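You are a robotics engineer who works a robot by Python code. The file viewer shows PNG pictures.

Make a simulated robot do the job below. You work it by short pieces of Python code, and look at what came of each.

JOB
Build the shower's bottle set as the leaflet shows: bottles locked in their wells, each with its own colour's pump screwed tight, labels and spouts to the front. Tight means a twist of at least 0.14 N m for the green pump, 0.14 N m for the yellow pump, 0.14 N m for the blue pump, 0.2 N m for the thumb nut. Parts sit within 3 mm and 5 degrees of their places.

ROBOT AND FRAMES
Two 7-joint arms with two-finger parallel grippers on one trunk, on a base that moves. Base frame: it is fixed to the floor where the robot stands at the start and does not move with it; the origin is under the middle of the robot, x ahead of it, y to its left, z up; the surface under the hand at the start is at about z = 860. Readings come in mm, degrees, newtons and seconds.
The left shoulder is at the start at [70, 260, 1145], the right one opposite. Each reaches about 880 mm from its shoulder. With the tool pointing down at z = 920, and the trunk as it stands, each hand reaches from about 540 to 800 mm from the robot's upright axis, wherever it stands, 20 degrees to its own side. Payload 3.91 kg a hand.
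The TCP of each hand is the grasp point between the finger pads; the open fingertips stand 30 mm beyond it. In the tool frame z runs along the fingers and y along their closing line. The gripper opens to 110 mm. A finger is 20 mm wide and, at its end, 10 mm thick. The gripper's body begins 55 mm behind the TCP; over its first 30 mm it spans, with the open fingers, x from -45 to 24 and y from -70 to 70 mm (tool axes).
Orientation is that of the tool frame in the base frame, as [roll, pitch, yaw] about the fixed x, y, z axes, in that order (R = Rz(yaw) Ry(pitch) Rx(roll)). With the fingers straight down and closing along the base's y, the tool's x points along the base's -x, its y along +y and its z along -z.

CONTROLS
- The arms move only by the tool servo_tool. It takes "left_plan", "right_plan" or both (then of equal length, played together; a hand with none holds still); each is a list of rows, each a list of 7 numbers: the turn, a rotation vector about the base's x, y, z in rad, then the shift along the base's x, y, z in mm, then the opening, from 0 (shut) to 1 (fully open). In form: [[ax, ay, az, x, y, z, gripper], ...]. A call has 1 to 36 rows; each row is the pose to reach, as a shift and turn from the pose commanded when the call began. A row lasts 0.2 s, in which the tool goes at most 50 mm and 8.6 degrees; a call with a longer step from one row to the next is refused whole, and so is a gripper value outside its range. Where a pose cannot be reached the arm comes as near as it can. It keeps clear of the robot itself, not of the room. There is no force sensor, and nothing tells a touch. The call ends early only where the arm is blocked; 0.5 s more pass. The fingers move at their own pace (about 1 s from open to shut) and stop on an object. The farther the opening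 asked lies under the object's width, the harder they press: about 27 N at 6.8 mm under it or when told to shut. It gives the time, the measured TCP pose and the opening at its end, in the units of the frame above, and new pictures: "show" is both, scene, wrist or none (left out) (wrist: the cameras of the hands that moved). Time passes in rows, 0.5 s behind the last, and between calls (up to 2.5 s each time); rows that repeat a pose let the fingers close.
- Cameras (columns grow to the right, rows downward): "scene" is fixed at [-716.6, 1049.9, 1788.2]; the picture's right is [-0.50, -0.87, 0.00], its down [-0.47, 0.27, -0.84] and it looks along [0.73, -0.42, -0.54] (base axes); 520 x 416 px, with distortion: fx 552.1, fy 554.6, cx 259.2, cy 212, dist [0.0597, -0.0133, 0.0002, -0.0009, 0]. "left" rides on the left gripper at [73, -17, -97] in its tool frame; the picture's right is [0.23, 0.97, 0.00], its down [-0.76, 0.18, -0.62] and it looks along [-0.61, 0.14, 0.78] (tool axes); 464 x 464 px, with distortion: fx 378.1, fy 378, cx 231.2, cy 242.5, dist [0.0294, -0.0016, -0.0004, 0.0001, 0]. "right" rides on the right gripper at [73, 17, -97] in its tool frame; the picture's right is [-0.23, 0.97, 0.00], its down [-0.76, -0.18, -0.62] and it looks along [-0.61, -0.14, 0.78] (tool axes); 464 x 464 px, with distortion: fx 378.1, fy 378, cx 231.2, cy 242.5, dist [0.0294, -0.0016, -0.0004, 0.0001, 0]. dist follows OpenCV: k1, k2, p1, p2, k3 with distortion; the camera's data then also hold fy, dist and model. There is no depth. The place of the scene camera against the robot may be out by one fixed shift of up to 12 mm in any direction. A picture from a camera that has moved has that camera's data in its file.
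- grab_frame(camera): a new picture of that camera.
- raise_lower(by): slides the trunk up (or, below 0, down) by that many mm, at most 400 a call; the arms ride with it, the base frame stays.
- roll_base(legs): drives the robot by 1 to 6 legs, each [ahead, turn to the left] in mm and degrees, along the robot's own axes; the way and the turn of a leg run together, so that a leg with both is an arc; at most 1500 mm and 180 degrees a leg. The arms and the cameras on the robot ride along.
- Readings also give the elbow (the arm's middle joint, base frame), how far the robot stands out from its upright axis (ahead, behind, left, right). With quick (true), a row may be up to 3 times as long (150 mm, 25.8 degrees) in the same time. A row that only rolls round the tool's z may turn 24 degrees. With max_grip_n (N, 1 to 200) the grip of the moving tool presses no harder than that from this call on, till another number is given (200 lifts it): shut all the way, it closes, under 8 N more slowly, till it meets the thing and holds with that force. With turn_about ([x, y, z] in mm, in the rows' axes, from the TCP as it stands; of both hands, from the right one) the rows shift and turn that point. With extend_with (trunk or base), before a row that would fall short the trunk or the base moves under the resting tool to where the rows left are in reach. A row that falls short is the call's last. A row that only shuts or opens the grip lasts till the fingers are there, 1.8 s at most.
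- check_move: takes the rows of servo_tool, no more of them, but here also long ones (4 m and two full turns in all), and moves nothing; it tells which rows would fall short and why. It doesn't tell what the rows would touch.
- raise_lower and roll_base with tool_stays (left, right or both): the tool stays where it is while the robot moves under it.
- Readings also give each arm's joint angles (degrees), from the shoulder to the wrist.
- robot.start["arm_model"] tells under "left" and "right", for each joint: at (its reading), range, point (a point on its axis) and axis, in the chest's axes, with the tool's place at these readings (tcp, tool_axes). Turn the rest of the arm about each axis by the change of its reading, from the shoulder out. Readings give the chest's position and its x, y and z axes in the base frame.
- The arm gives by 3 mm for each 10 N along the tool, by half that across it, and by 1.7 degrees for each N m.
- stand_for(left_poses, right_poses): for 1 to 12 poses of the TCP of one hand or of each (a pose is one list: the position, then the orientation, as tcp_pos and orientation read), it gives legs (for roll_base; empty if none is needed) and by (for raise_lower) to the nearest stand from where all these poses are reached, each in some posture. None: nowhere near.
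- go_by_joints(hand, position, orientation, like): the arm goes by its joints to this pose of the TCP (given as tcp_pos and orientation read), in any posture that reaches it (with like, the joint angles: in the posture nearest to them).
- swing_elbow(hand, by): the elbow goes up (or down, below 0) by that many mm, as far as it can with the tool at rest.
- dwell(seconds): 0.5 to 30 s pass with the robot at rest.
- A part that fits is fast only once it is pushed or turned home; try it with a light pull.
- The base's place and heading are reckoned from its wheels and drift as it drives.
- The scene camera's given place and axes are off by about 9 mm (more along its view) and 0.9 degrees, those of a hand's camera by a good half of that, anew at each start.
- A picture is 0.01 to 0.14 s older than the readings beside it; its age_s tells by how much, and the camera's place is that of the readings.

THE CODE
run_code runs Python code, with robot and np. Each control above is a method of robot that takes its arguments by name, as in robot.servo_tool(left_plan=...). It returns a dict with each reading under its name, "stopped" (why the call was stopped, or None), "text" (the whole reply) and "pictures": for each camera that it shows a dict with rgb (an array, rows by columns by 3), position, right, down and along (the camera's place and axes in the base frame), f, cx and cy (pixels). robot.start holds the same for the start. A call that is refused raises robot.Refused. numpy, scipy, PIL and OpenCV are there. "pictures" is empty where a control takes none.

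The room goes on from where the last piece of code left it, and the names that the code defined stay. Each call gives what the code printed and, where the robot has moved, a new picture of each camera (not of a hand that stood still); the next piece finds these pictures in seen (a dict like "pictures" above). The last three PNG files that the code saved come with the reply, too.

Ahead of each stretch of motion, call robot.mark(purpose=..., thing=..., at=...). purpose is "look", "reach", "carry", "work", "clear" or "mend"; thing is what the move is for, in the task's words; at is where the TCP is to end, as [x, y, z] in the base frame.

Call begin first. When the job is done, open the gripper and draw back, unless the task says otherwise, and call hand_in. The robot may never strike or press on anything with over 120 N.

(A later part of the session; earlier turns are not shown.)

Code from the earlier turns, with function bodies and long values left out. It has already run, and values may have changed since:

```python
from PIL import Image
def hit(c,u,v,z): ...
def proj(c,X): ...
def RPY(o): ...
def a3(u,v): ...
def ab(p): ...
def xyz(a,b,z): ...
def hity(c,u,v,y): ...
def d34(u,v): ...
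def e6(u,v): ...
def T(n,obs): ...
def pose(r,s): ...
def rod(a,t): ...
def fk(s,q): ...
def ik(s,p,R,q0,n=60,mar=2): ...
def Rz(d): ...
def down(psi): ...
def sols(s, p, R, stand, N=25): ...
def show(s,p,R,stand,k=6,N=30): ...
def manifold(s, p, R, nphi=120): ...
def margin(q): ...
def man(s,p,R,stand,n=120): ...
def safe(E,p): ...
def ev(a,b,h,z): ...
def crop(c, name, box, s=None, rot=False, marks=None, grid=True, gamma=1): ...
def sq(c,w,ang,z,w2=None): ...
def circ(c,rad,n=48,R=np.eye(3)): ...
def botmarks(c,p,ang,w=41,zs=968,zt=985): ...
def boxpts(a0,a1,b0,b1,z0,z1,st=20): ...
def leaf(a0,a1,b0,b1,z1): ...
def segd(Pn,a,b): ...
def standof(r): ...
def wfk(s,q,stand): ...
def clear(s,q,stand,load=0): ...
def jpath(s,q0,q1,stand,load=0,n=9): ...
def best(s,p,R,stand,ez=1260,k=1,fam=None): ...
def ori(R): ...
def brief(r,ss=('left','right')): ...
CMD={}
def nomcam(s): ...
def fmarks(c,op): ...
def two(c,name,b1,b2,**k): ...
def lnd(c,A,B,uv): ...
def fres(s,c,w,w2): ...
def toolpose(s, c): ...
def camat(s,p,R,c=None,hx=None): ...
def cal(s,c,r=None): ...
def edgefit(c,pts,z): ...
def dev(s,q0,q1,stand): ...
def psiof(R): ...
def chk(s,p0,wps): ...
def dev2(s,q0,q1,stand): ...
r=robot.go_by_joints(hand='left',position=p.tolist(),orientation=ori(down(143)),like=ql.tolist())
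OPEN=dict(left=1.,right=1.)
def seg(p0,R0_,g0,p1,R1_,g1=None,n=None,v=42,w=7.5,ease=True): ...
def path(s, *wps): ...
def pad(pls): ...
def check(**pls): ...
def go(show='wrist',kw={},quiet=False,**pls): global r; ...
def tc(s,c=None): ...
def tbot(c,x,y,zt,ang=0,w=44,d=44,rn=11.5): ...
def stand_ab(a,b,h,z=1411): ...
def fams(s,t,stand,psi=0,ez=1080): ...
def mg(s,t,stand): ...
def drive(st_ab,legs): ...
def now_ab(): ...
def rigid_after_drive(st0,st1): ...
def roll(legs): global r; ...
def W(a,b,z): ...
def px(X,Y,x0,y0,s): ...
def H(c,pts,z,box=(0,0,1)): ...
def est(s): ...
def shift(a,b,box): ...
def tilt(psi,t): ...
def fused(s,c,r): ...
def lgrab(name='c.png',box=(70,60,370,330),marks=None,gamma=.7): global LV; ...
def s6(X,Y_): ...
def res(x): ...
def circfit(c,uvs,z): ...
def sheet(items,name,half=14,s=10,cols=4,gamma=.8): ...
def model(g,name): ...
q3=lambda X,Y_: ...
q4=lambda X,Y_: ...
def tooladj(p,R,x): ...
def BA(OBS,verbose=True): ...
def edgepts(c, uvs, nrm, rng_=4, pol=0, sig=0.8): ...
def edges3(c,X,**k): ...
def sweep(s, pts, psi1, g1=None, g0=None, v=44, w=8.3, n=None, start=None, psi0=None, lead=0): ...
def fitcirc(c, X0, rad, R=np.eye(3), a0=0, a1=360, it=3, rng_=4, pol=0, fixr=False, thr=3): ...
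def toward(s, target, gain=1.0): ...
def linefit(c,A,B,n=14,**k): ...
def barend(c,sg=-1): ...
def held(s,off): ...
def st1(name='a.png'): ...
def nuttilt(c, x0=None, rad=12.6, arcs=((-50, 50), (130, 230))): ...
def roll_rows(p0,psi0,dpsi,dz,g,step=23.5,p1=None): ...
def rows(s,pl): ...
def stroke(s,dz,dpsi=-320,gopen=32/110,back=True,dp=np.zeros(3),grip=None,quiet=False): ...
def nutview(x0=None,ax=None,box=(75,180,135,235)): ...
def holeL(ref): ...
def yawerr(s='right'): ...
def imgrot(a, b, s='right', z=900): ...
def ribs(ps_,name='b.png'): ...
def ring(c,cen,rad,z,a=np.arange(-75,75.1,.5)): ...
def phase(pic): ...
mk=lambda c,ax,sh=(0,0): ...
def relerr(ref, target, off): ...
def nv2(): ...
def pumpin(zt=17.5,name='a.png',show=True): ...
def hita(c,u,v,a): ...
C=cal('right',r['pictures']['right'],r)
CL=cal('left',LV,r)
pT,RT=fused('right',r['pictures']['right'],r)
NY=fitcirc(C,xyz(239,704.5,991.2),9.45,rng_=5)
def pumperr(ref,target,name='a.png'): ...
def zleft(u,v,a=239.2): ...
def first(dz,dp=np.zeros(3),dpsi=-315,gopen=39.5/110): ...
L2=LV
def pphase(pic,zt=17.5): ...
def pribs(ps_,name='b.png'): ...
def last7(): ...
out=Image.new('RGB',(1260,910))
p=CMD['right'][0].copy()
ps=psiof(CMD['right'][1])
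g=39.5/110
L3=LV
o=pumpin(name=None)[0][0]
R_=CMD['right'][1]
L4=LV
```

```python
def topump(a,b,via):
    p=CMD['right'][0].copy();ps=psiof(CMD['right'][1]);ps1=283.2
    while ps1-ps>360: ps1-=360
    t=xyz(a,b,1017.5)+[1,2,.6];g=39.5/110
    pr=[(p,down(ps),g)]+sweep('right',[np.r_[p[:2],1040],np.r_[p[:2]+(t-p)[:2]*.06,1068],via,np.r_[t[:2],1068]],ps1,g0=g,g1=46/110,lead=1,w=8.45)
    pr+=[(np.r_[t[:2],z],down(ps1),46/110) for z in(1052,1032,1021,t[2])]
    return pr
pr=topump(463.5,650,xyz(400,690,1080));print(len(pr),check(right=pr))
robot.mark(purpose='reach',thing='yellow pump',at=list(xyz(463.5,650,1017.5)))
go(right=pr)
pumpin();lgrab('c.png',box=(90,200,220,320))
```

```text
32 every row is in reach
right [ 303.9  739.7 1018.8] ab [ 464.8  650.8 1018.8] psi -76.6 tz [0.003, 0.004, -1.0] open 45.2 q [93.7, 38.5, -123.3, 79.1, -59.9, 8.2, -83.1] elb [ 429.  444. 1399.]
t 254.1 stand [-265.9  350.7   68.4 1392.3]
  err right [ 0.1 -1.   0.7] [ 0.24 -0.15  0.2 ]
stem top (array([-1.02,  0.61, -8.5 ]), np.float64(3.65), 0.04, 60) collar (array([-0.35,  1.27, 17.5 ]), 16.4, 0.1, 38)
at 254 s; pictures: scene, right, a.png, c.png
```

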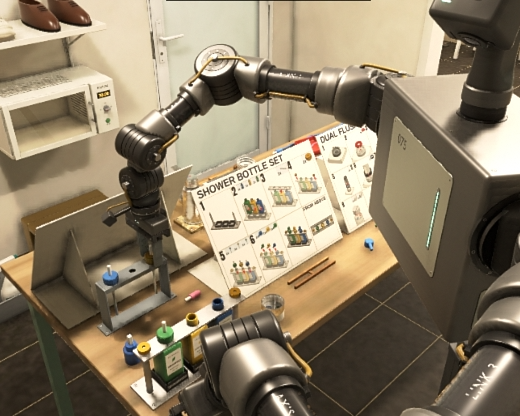

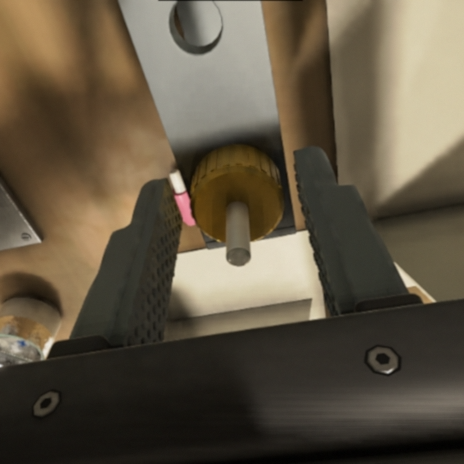

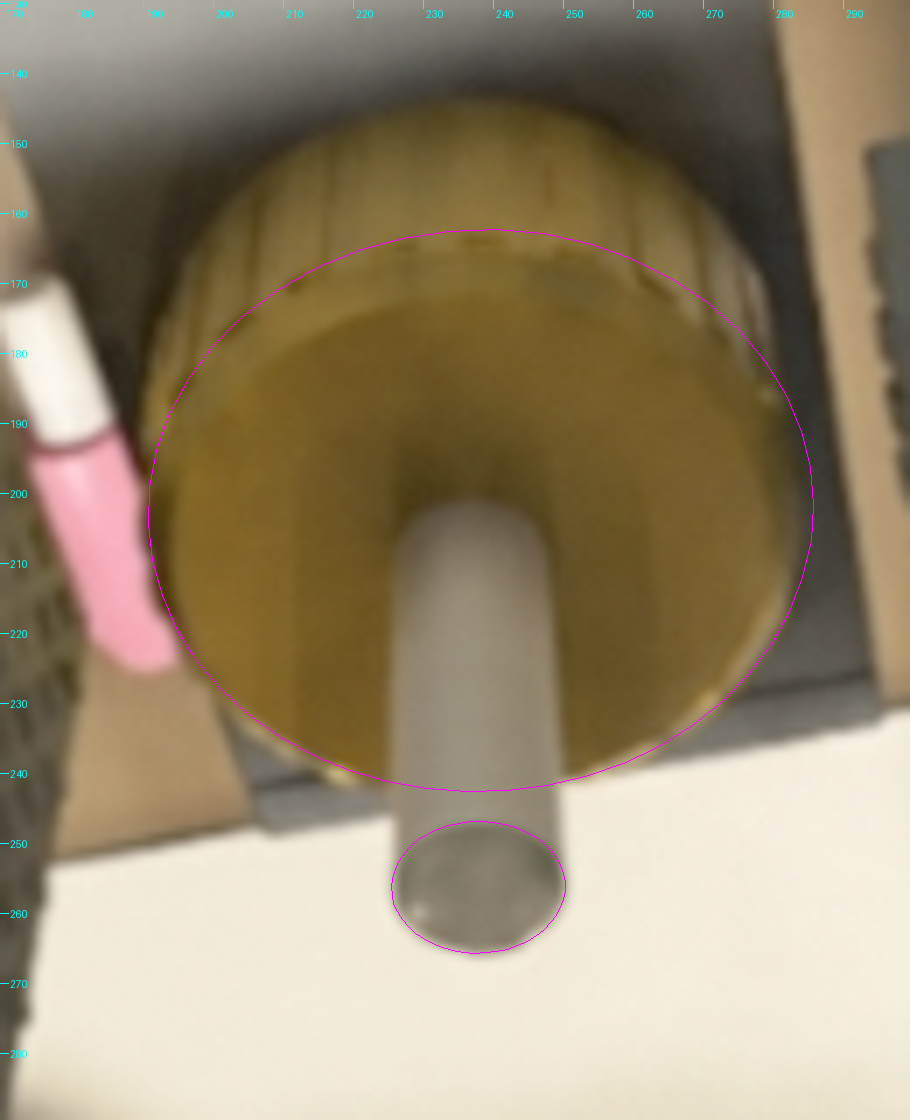

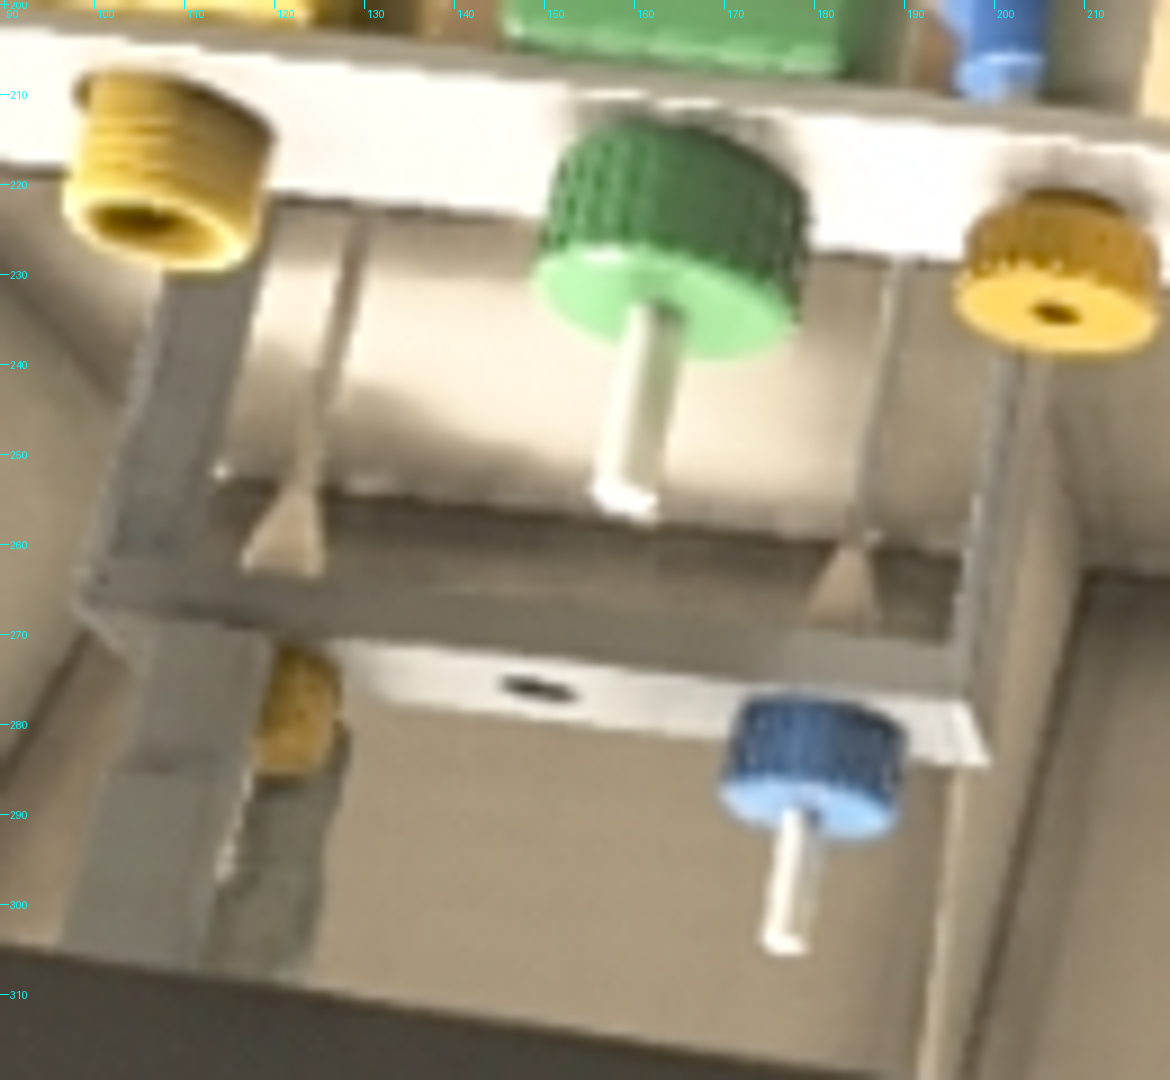

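```python
def carrypump(dt,N,psi1=30):
    p=CMD['right'][0]+CMD['right'][1]@np.array(dt);ps=psiof(CMD['right'][1])
    tg=np.r_[N[:2],1140]+np.array([1.7,1.4,0])
    pr=[(p,down(ps),OPEN['right']),(p,down(ps),0)]
    up=[(p+[0,0,z],down(ps+k*7.5),0) for k,z in enumerate((6,22,54,92,120))]
    return pr+up+sweep('right',[p+[0,0,136]+(tg-p)*[.25,.25,0],tg],psi1,g0=0,start=up[-1][0],psi0=ps+30,w=8.4)
NYm=NY[0].copy()
pr=carrypump([-1.2,.6,.3],NYm);print(len(pr),check(right=pr))
robot.mark(purpose='carry',thing='yellow pump into the yellow bottle',at=list(NYm+[0,0,29]))
go(right=pr)
def overneck(N,boxL):
    global C,CL,pT,RT
    pumpin(name=None);lgrab(None);C=cal('right',r['pictures']['right'],r);CL=cal('left',LV,r);pT,RT=fused('right',r['pictures']['right'],r)
    ax=[pT+RT@np.array([0,0,z]) for z in(70,100,136.6)]
    o=fitcirc(C,N,9.4,rng_=5,a0=100,a1=380);print('neck',ab(o[0]),o[1:],'axis at tip',ab(ax[-1]))
    crop(C,'a.png',(195,50,275,150),gamma=.8,marks=[proj(C,x) for x in ax]+[proj(C,circ(o[0],9.4))]);crop(CL,'b.png',boxL,gamma=.9,marks=[proj(CL,x) for x in ax]);return o[0]
NYm=overneck(NYm,(70,200,150,310))
NBl=fitcirc(C,xyz(239.1,634.3,991.2),9.45,rng_=5);print(ab(NBl[0]),NBl[1:])
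```

```text
18 every row is in reach
right [  71.4  738.  1141.8] ab [ 238.   702.2 1141.8] psi 30.7 tz [-0.003, -0.002, -1.0] open 32.4 q [112.2, 21.3, -121.1, 112.1, -61.6, 11.1, -144.4] elb [ 360.  527. 1510.]
t 258.9 stand [-267.1  349.6   68.4 1388.7]
  err right [-2.6 -3.3  1.8] [-0.1   0.17  0.7 ]
stem top (array([-1.1, -0.2, -8.5]), np.float64(3.82), 0.07, 55) collar (array([-0.48, -0.01, 17.5 ]), 16.4, 0.05, 54)
neck [238.75 703.54 991.2 ] (np.float64(9.21), 0.06, 55) axis at tip [ 237.01  701.71 1004.8 ]
[238.65 633.67 991.2 ] (np.float64(9.95), 0.2, 57)
at 259 s; pictures: scene, right, a.png, b.png
```

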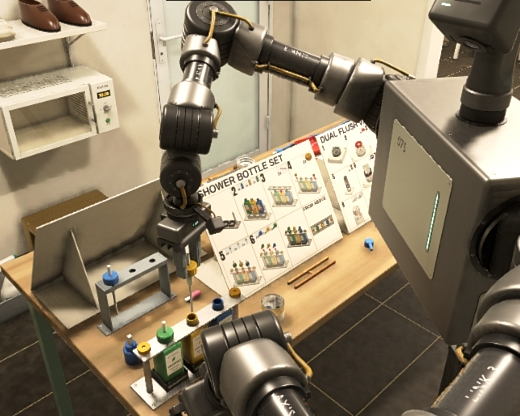

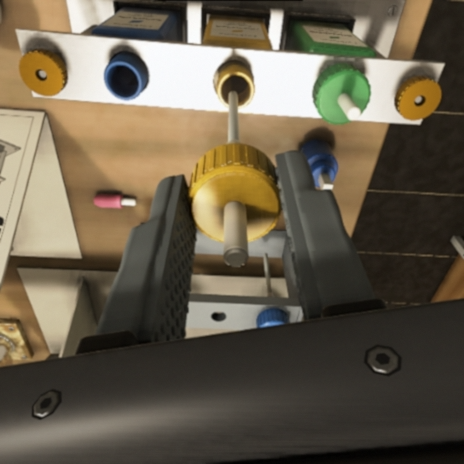

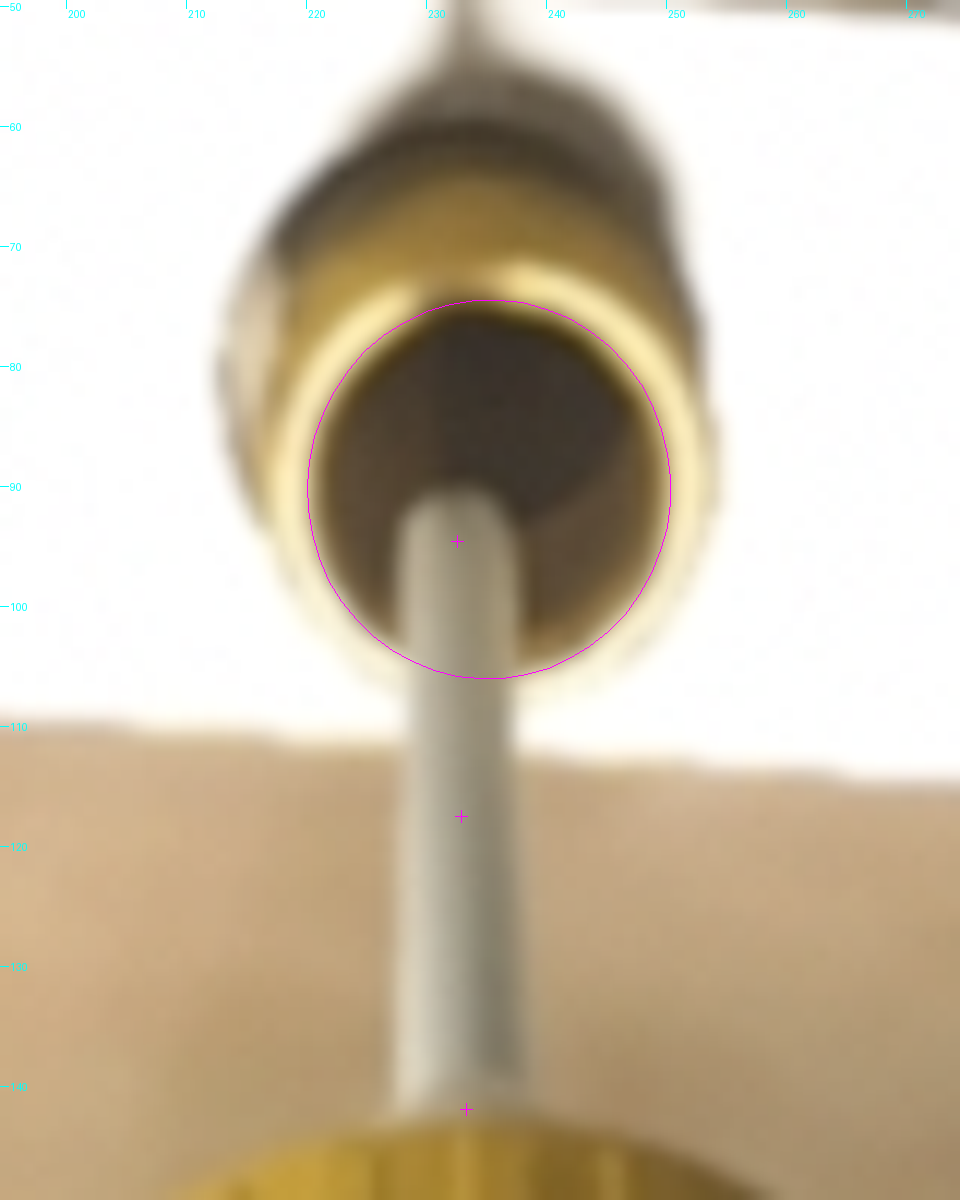

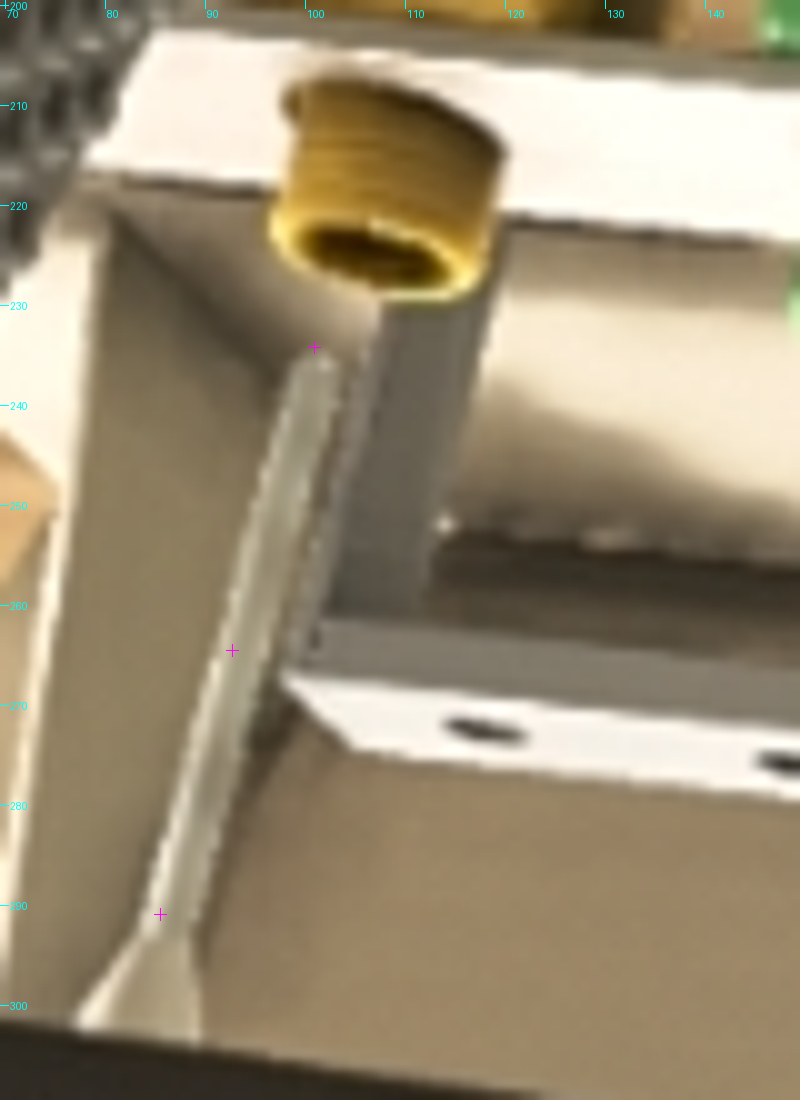

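```python
PB=np.array([-.4,0,34.7])
# reference: stem top of the green pump
STG=fitcirc(C,hit(C,353,114,1020.5),3.7,rng_=3,fixr=True);print(ab(STG[0]),STG[1:])
t=CMD['right'][0]+.75*(np.r_[NYm[:2],0]-np.r_[(pT+RT@PB)[:2],0]);t[2]=1037;print(t-CMD['right'][0])
go(right=path('right',dict(p=np.r_[t[:2],1122],n=2),dict(p=t,n=5)))
Cup=C
C=cal('right',r['pictures']['right'],r);h=held('right',PB);print('held-target raw',ab(h-NYm))
ob=fitcirc(C,NBl[0],9.6,rng_=5);print('blue',ab(ob[0]-NBl[0]),ob[1:])
crop(C,'a.png',(20,90,450,290),gamma=.7,marks=[proj(C,circ(NYm,11.5)),proj(C,circ(NYm+[0,0,-16.5],11.5)),proj(C,circ(h,16.2)),proj(C,circ(NBl[0],11.5)),proj(C,circ(STG[0],3.7))])
lgrab(None);CL=cal('left',LV,r);crop(CL,'c.png',(60,195,160,295),gamma=.8)
```

```text
[ 237.64  770.22 1020.5 ] (3.7, 0.1, 53)
[   0.5     1.33 -103.  ]
right [  72.5  739.6 1036.4] ab [ 239.5  703.5 1036.4] psi 30.5 tz [-0.0, 0.0, -1.0] open 32.4 q [99.5, 18.8, -125.9, 105.3, -56.1, 0.5, -148.2] elb [ 362.  554. 1434.]
t 260.8 stand [-265.7  348.8   68.4 1389.9]
  err right [-2.  -3.  -0.6] [0.  0.  0.5]
held-target raw [ 0.98  0.62 10.28]
blue [ 0.12 -0.63  0.  ] (np.float64(10.14), 0.18, 54)
at 261 s; pictures: scene, right, a.png, c.png
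```

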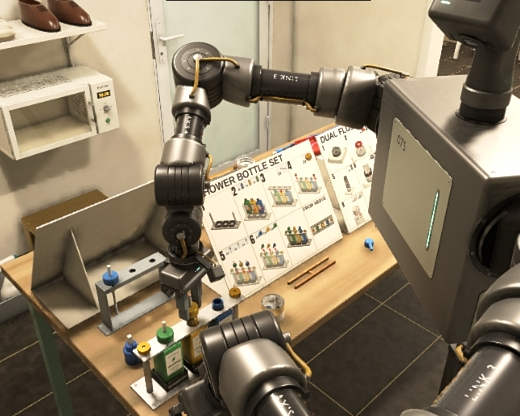

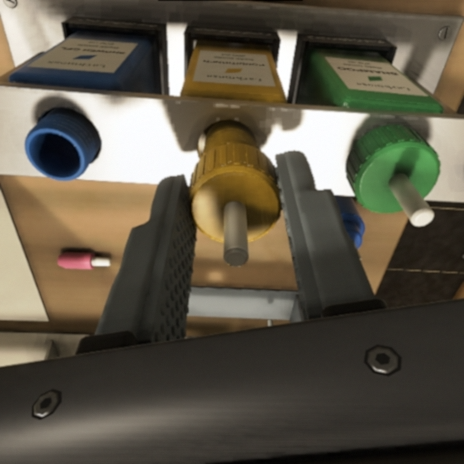

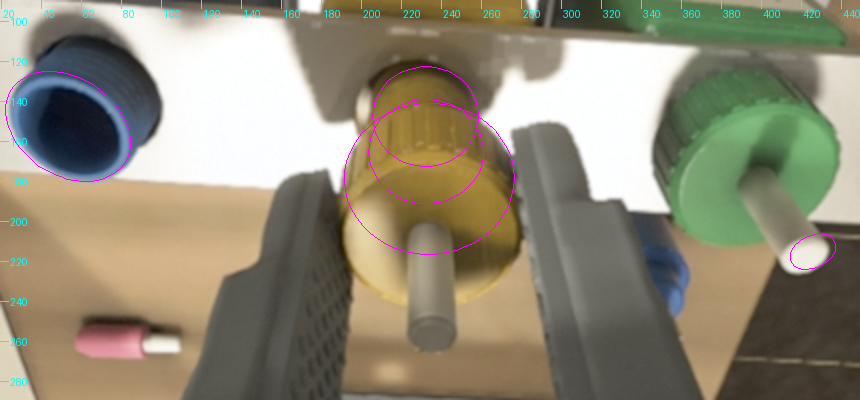

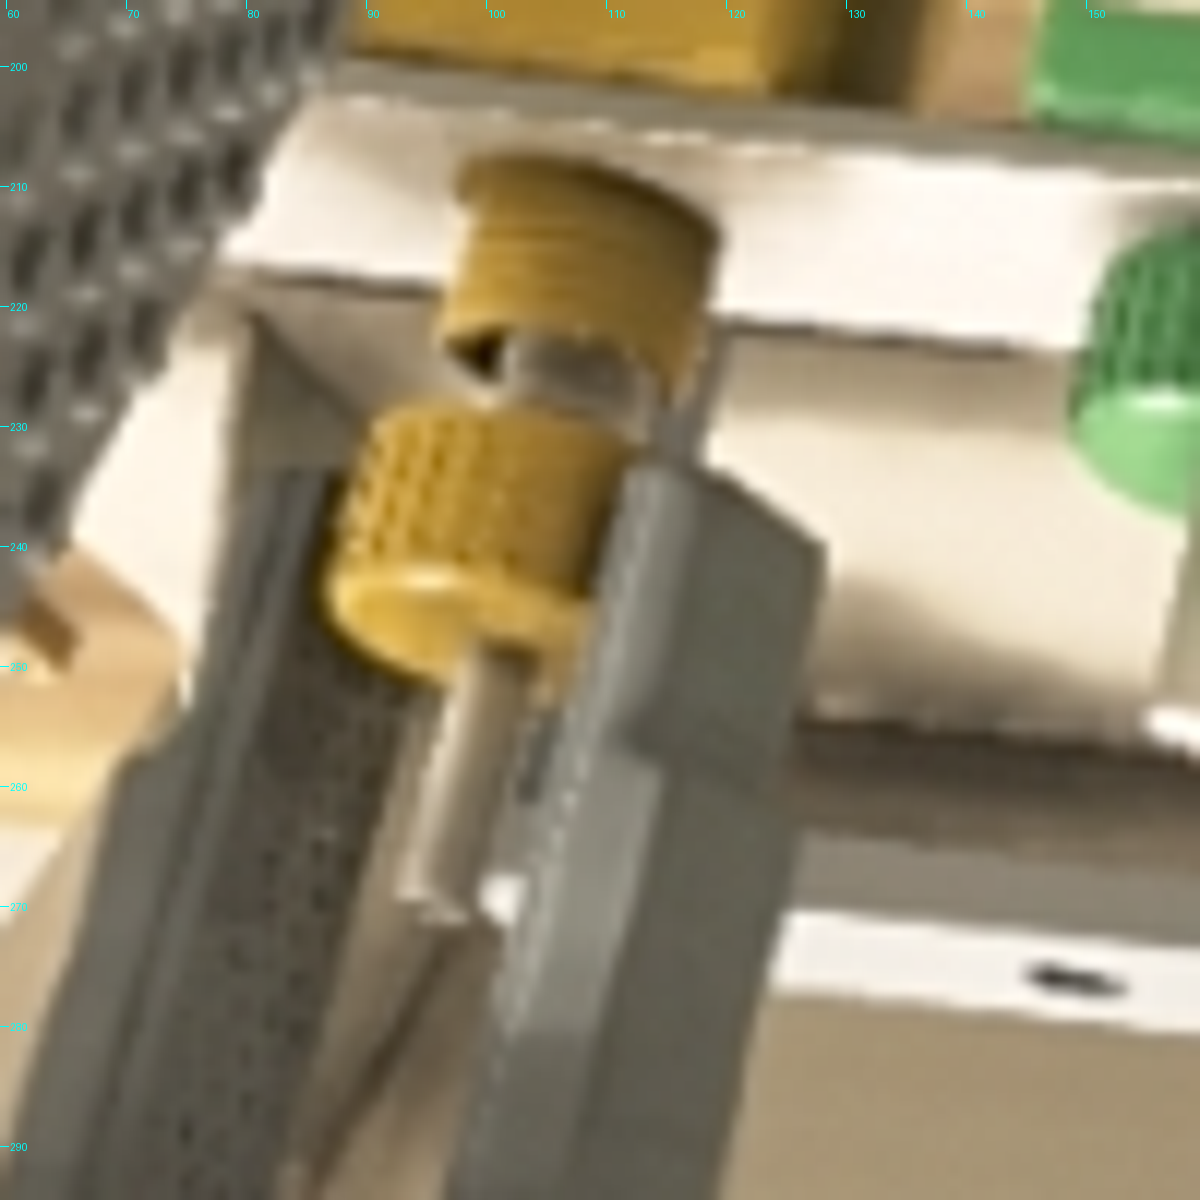

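```python
p=CMD['right'][0].copy();d_=xyz(-.7,-.6,0)
Lh=LV
go(right=path('right',dict(p=p+d_+[0,0,-7],n=2),dict(p=np.r_[(p+d_)[:2],1019],n=3)))
pumpin(name='b.png');lgrab('c.png',box=(60,195,160,295));L0=LV;print(shift(Lh,LV,(90,238,106,256)))
```

```text
right [  71.8  739.8 1021.6] ab [ 238.8  703.9 1021.6] psi 30.5 tz [-0.0, 0.0, -1.0] open 32.4 q [97.6, 18.6, -126.5, 104.1, -55.3, -0.8, -149.1] elb [ 361.  557. 1421.]
t 261.9 stand [-266.1  348.4   68.4 1389.9]
  err right [-2.2 -2.1  2.6] [0.  0.  0.5]
stem top (array([-0.87, -0.03, -8.5 ]), np.float64(3.68), 0.03, 60) collar (array([-0.11, -0.64, 17.5 ]), 16.4, 0.21, 49)
(2.5, -12.0, 0.89)
at 262 s; pictures: scene, right, b.png, c.png
```

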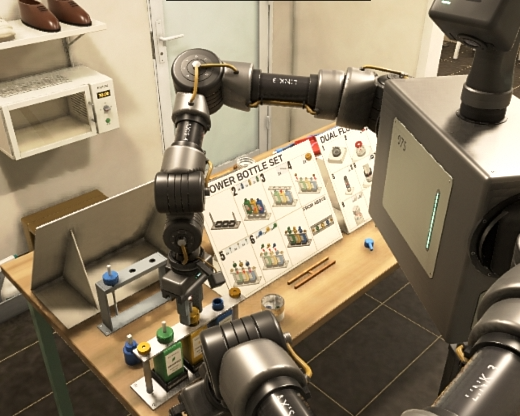

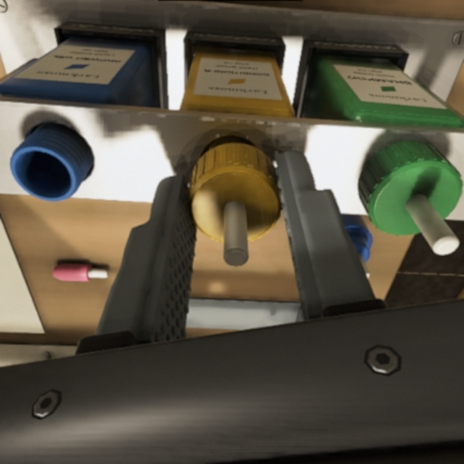

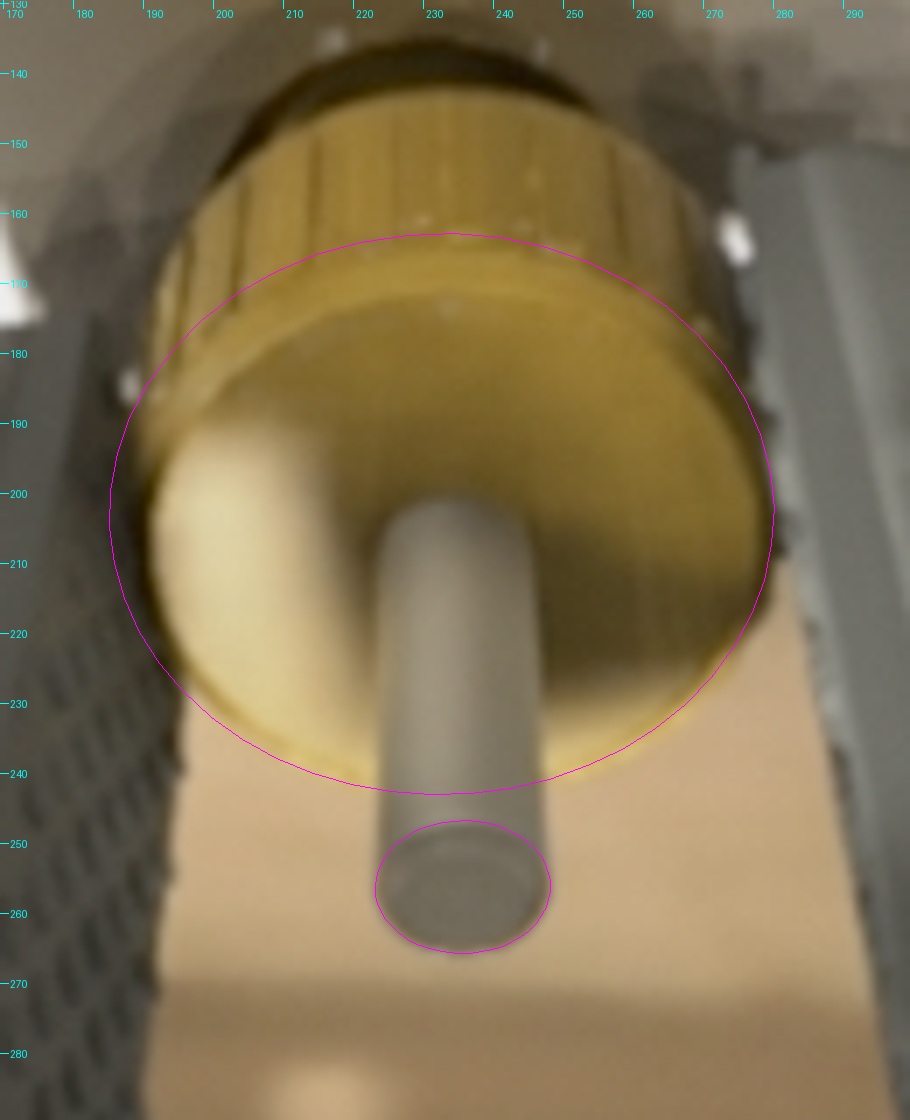

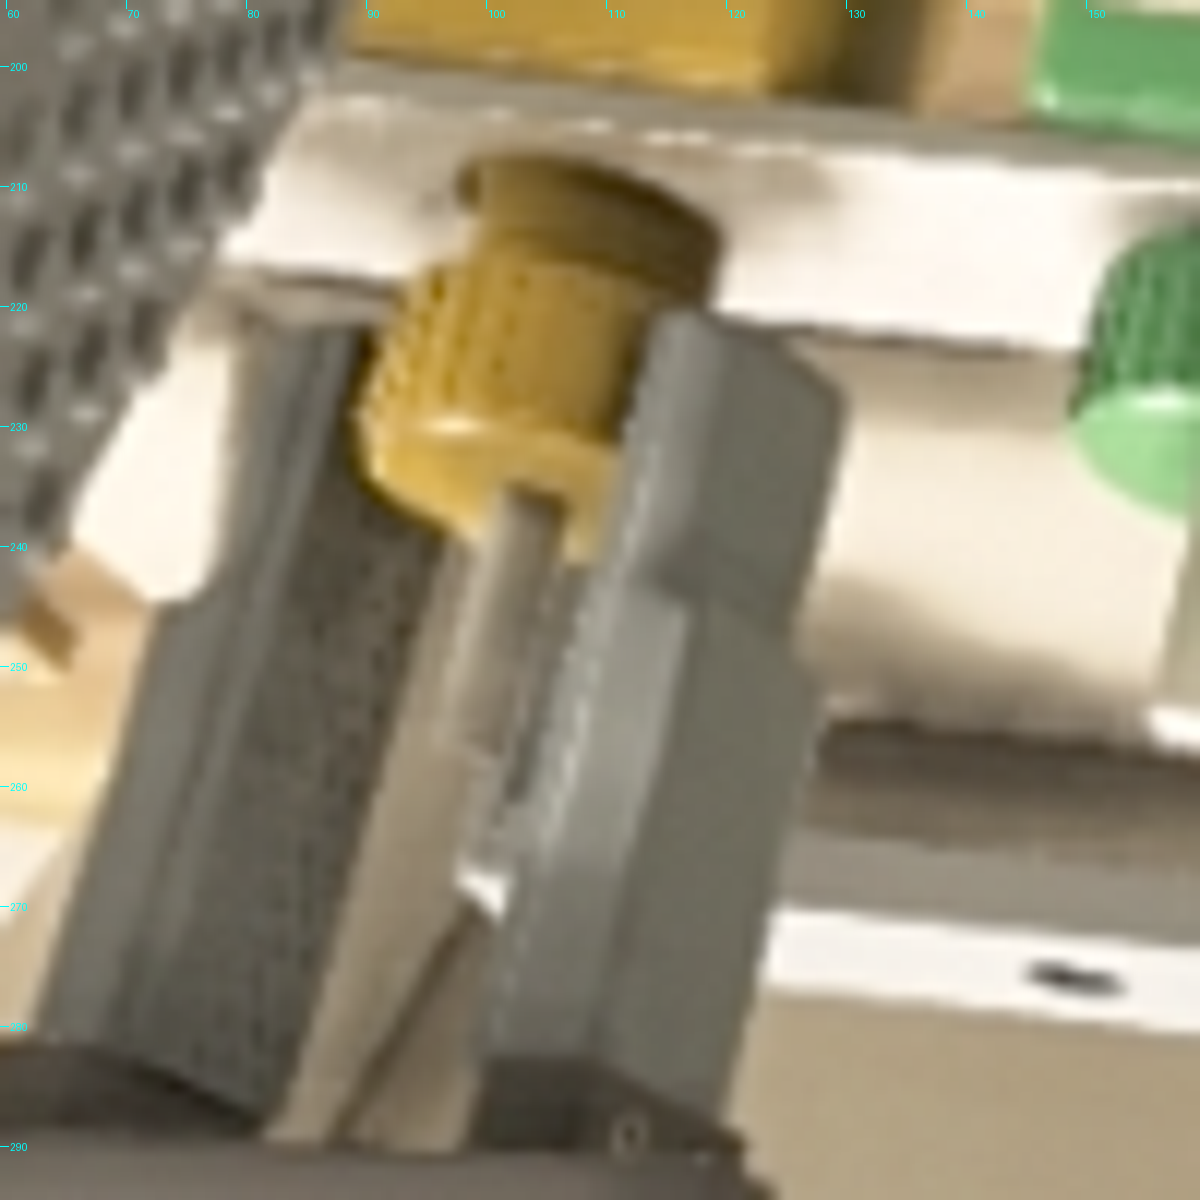

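```python
robot.mark(purpose='work',thing='screw the yellow pump tight',at=list(NYm+[0,0,20]))
def stemoff():
    c=tc('right',r['pictures']['right']);return fitcirc(c,hit(c,235,253,-8.5),3.7,rng_=8,a0=90,a1=270,fixr=True)
Lp=LV;first(-1.8,dpsi=-310)
for k in range(3):
    lgrab(None);s_=shift(Lp,LV,(92,222,108,240));o=stemoff();print('advance px',s_,'stem',o);Lp=LV
    if k==2 or r['stopped'] or s_[1]>-1 or np.abs(o[0][:2]).max()>2.8: break
    stroke('right',-2.55,dpsi=-310,gopen=39.5/110,dp=CMD['right'][1]@np.array([(o[0][0]+.5)*.4,o[0][1]*.5,0]))
pumpin(name='b.png');crop(LV,'c.png',(60,195,190,295),gamma=.8)
```

```text
right [  74.6  739.5 1017.4] ab [ 241.5  702.9 1017.4] psi 30.6 tz [0.001, 0.005, -1.0] open 39.1 q [97.4, 18.8, -126.4, 104.0, -55.3, -1.2, -149.5] elb [ 365.  555. 1418.]
t 268.6 stand [-265.9  349.8   68.4 1388.9]
  err right [ 0.6 -2.4  0.2] [ 0.27 -0.07  0.6 ]
advance px (-0.5, -2.5, 0.91) stem (array([ 1.14, -0.79, -8.5 ]), 3.7, 0.04, 60)
right [  71.8  738.8 1016.4] ab [ 238.6  702.9 1016.4] psi 30.5 tz [-0.001, 0.008, -1.0] open 39.2 q [97.2, 19.0, -125.8, 104.4, -55.7, -1.5, -149.3] elb [ 367.  554. 1415.]
t 276.2 stand [-266.4  349.1   68.4 1386.4]
  err right [-1.8 -2.4  1.7] [0.45 0.03 0.5 ]
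advance px (0.25, -2.25, 0.93) stem (array([-0.43, -0.54, -8.5 ]), 3.7, 0.07, 60)
right [  74.3  739.  1013.6] ab [ 241.1  702.5 1013.6] psi 30.5 tz [-0.001, 0.005, -1.0] open 39.3 q [96.4, 19.2, -125.1, 103.9, -56.5, -1.8, -149.7] elb [ 365.  549. 1409.]
t 283.6 stand [-265.3  349.1   68.4 1386.9]
  err right [ 0.6 -2.   1.5] [0.31 0.06 0.5 ]
advance px (0.75, -2.0, 0.91) stem (array([ 1.04,  0.8 , -8.5 ]), 3.7, 0.04, 60)
stem top (array([ 0.88,  0.82, -8.5 ]), np.float64(3.58), 0.04, 60) collar (array([ 1.57,  0.48, 17.5 ]), 16.4, 0.27, 46)
at 284 s; pictures: scene, right, b.png, c.png
```

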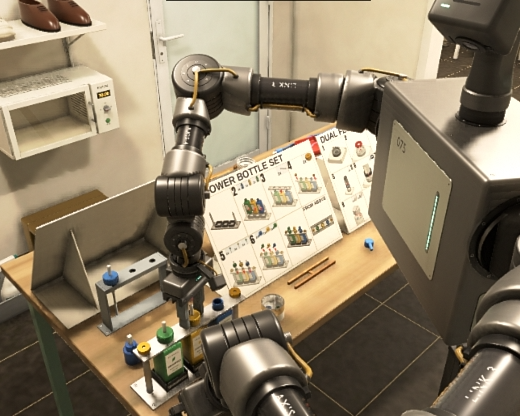

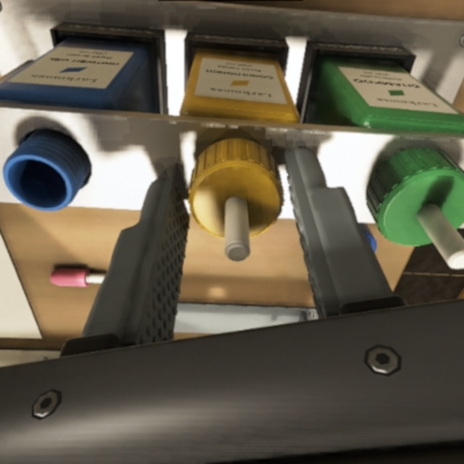

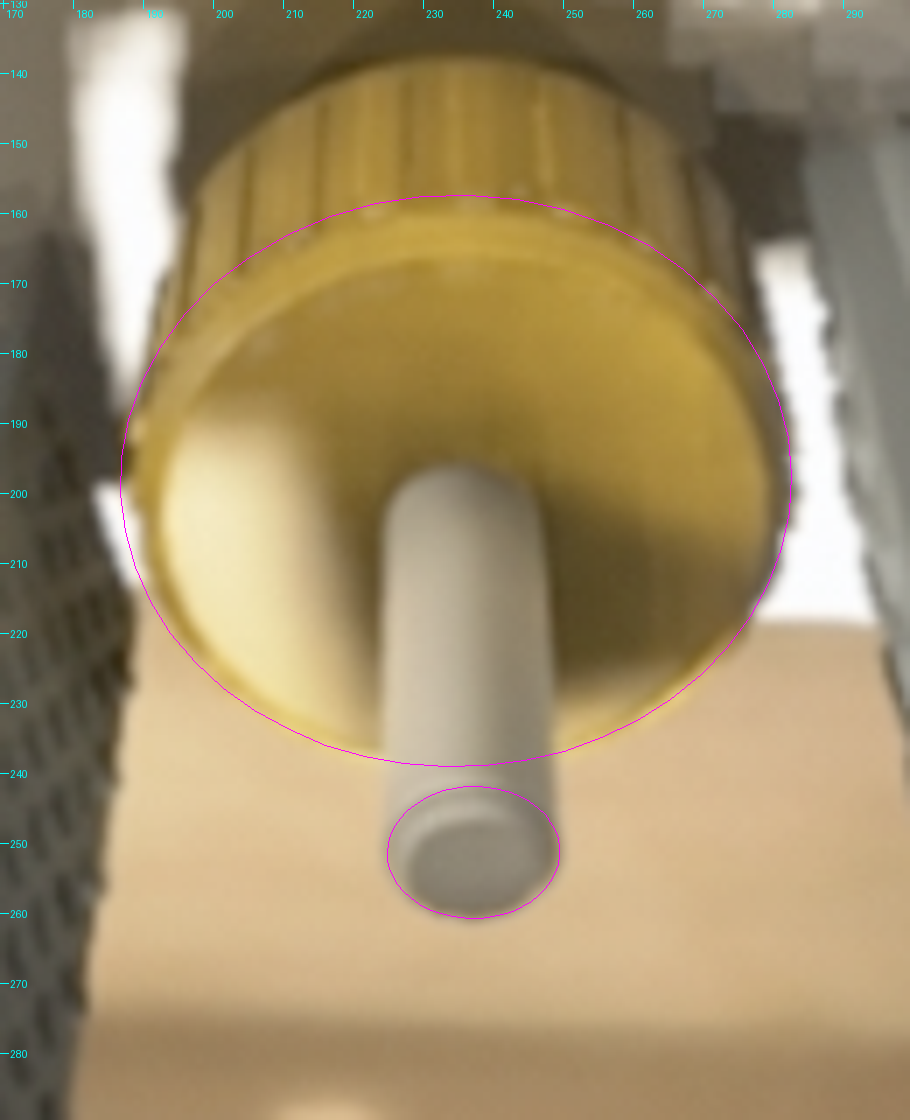

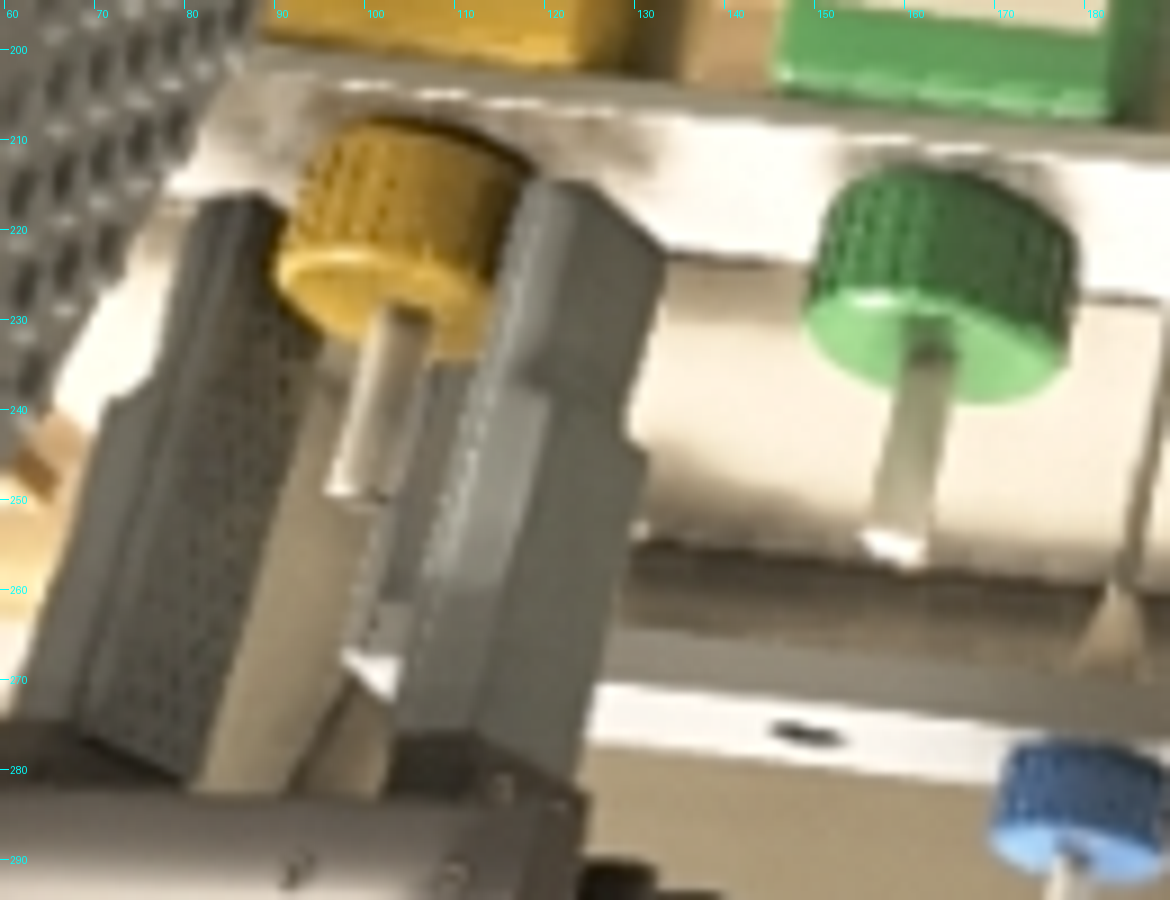

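```python
stroke('right',-1.7,dpsi=-232,back=False,dp=CMD['right'][1]@np.array([.5,.4,0]))
last7();lgrab('c.png',box=(60,195,190,295))
```

```text
right [  72.   739.6 1011.1] ab [ 239.   703.6 1011.1] psi 158.7 tz [-0.003, -0.003, -1.0] open 32.4 q [86.6, 23.2, -109.6, 101.1, -69.9, -6.8, 77.0] elb [ 380.  535. 1361.]
t 287.3 stand [-266.8  349.    68.4 1393.5]
  err right [-1.1 -1.5  0.7] [-0.15  0.17  0.7 ]
right [  72.1  739.4 1011. ] ab [ 239.   703.4 1011. ] psi 151.8 tz [-0.002, -0.001, -1.0] open 32.4 q [86.0, 23.4, -108.6, 100.9, -70.7, -7.2, 83.6] elb [ 379.  535. 1356.]
t 287.8 stand [-266.4  348.7   68.4 1393.5]
  err right [-1.  -1.7  0.6] [-0.04  0.14  0.8 ]
(array([-1.8, -0.2, -8.5]), 20, 142, np.float64(3.8)) (array([-1.8, -0.2, -8.5]), 20, 299, np.float64(-1.0))
at 288 s; pictures: scene, right, b.png, c.png
```

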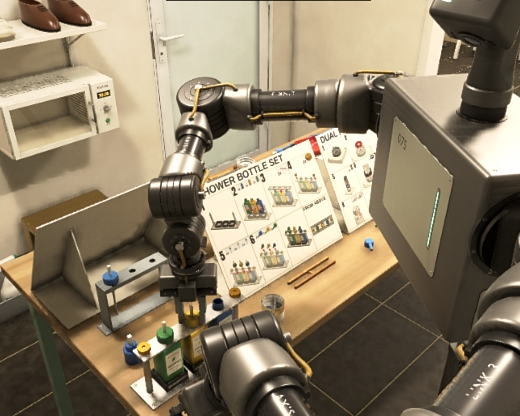

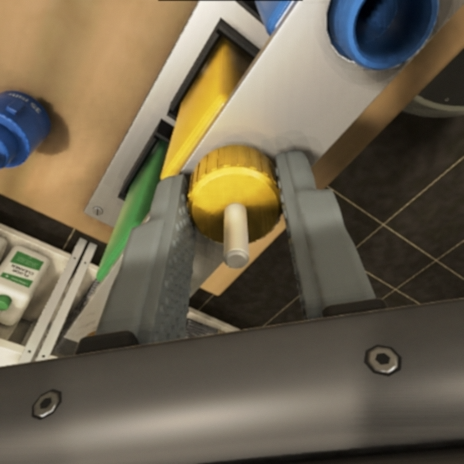

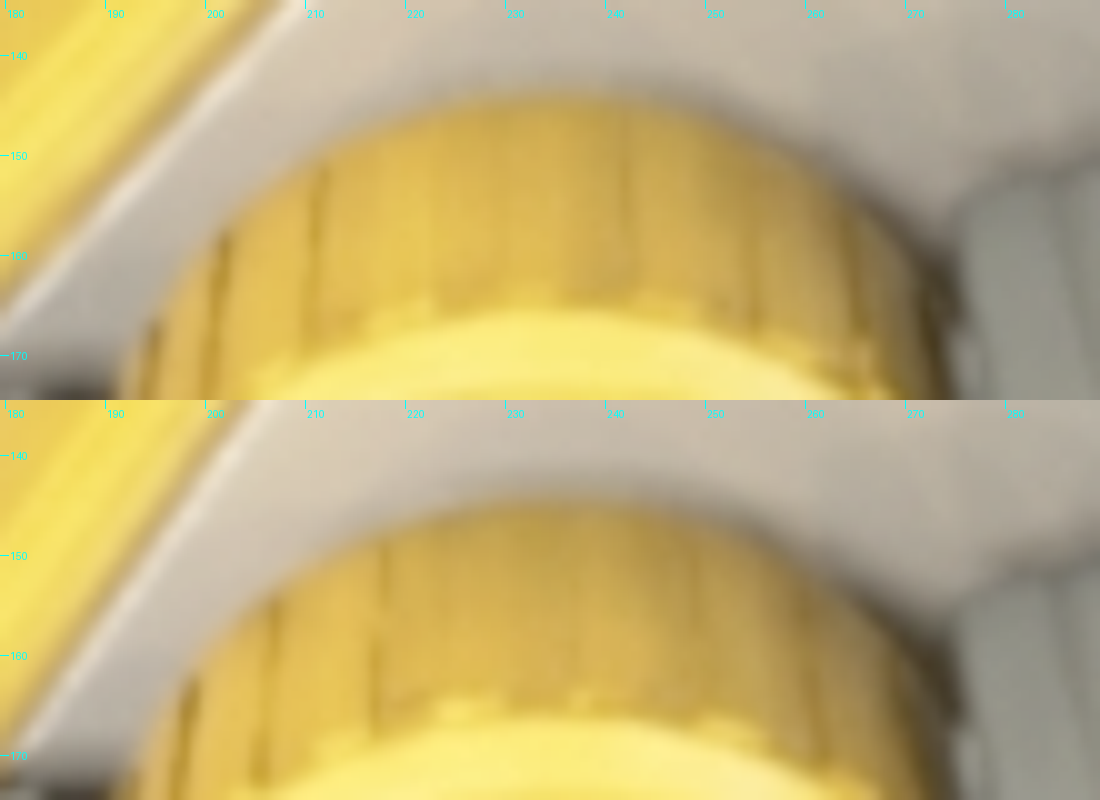

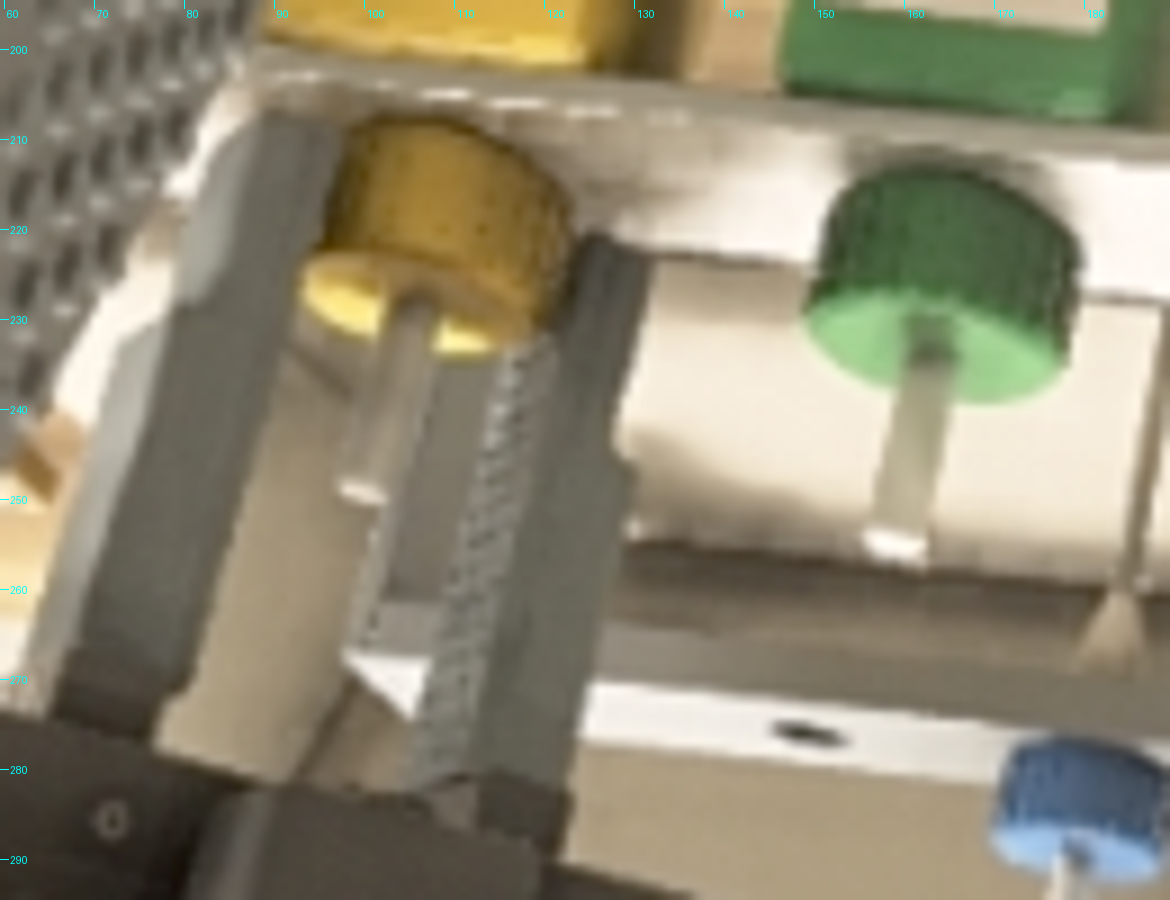

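```python
CL=cal('left',LV,r);print(hita(CL,99.9,249.1,239.2),hita(CL,159,255,239.2))
pr=topump(463.2,758.7,xyz(400,742,1080));print(len(pr),check(right=pr))
robot.mark(purpose='reach',thing='blue pump',at=list(xyz(463.2,758.7,1017.5)))
go(right=pr)
pumpin();lgrab('c.png',box=(90,200,220,320))
```

```text
[ 239.2   704.52 1021.78] [ 239.2   771.84 1021.19]
23 every row is in reach
right [ 275.5  844.4 1017.9] ab [ 461.   759.2 1017.9] psi -76.2 tz [0.009, -0.001, -1.0] open 46.3 q [91.6, 19.2, -128.2, 51.6, -60.0, 23.2, -87.0] elb [ 364.  555. 1375.]
t 292.9 stand [-267.1  350.    68.4 1383.3]
  err right [-3.2 -2.  -0.2] [-0.08 -0.53  0.6 ]
stem top (array([11.96,  0.6 , -8.5 ]), np.float64(13.59), 0.22, 18) collar (array([11.27, -1.03, 17.5 ]), 16.4, 0.15, 7)
at 293 s; pictures: scene, right, a.png, c.png
```

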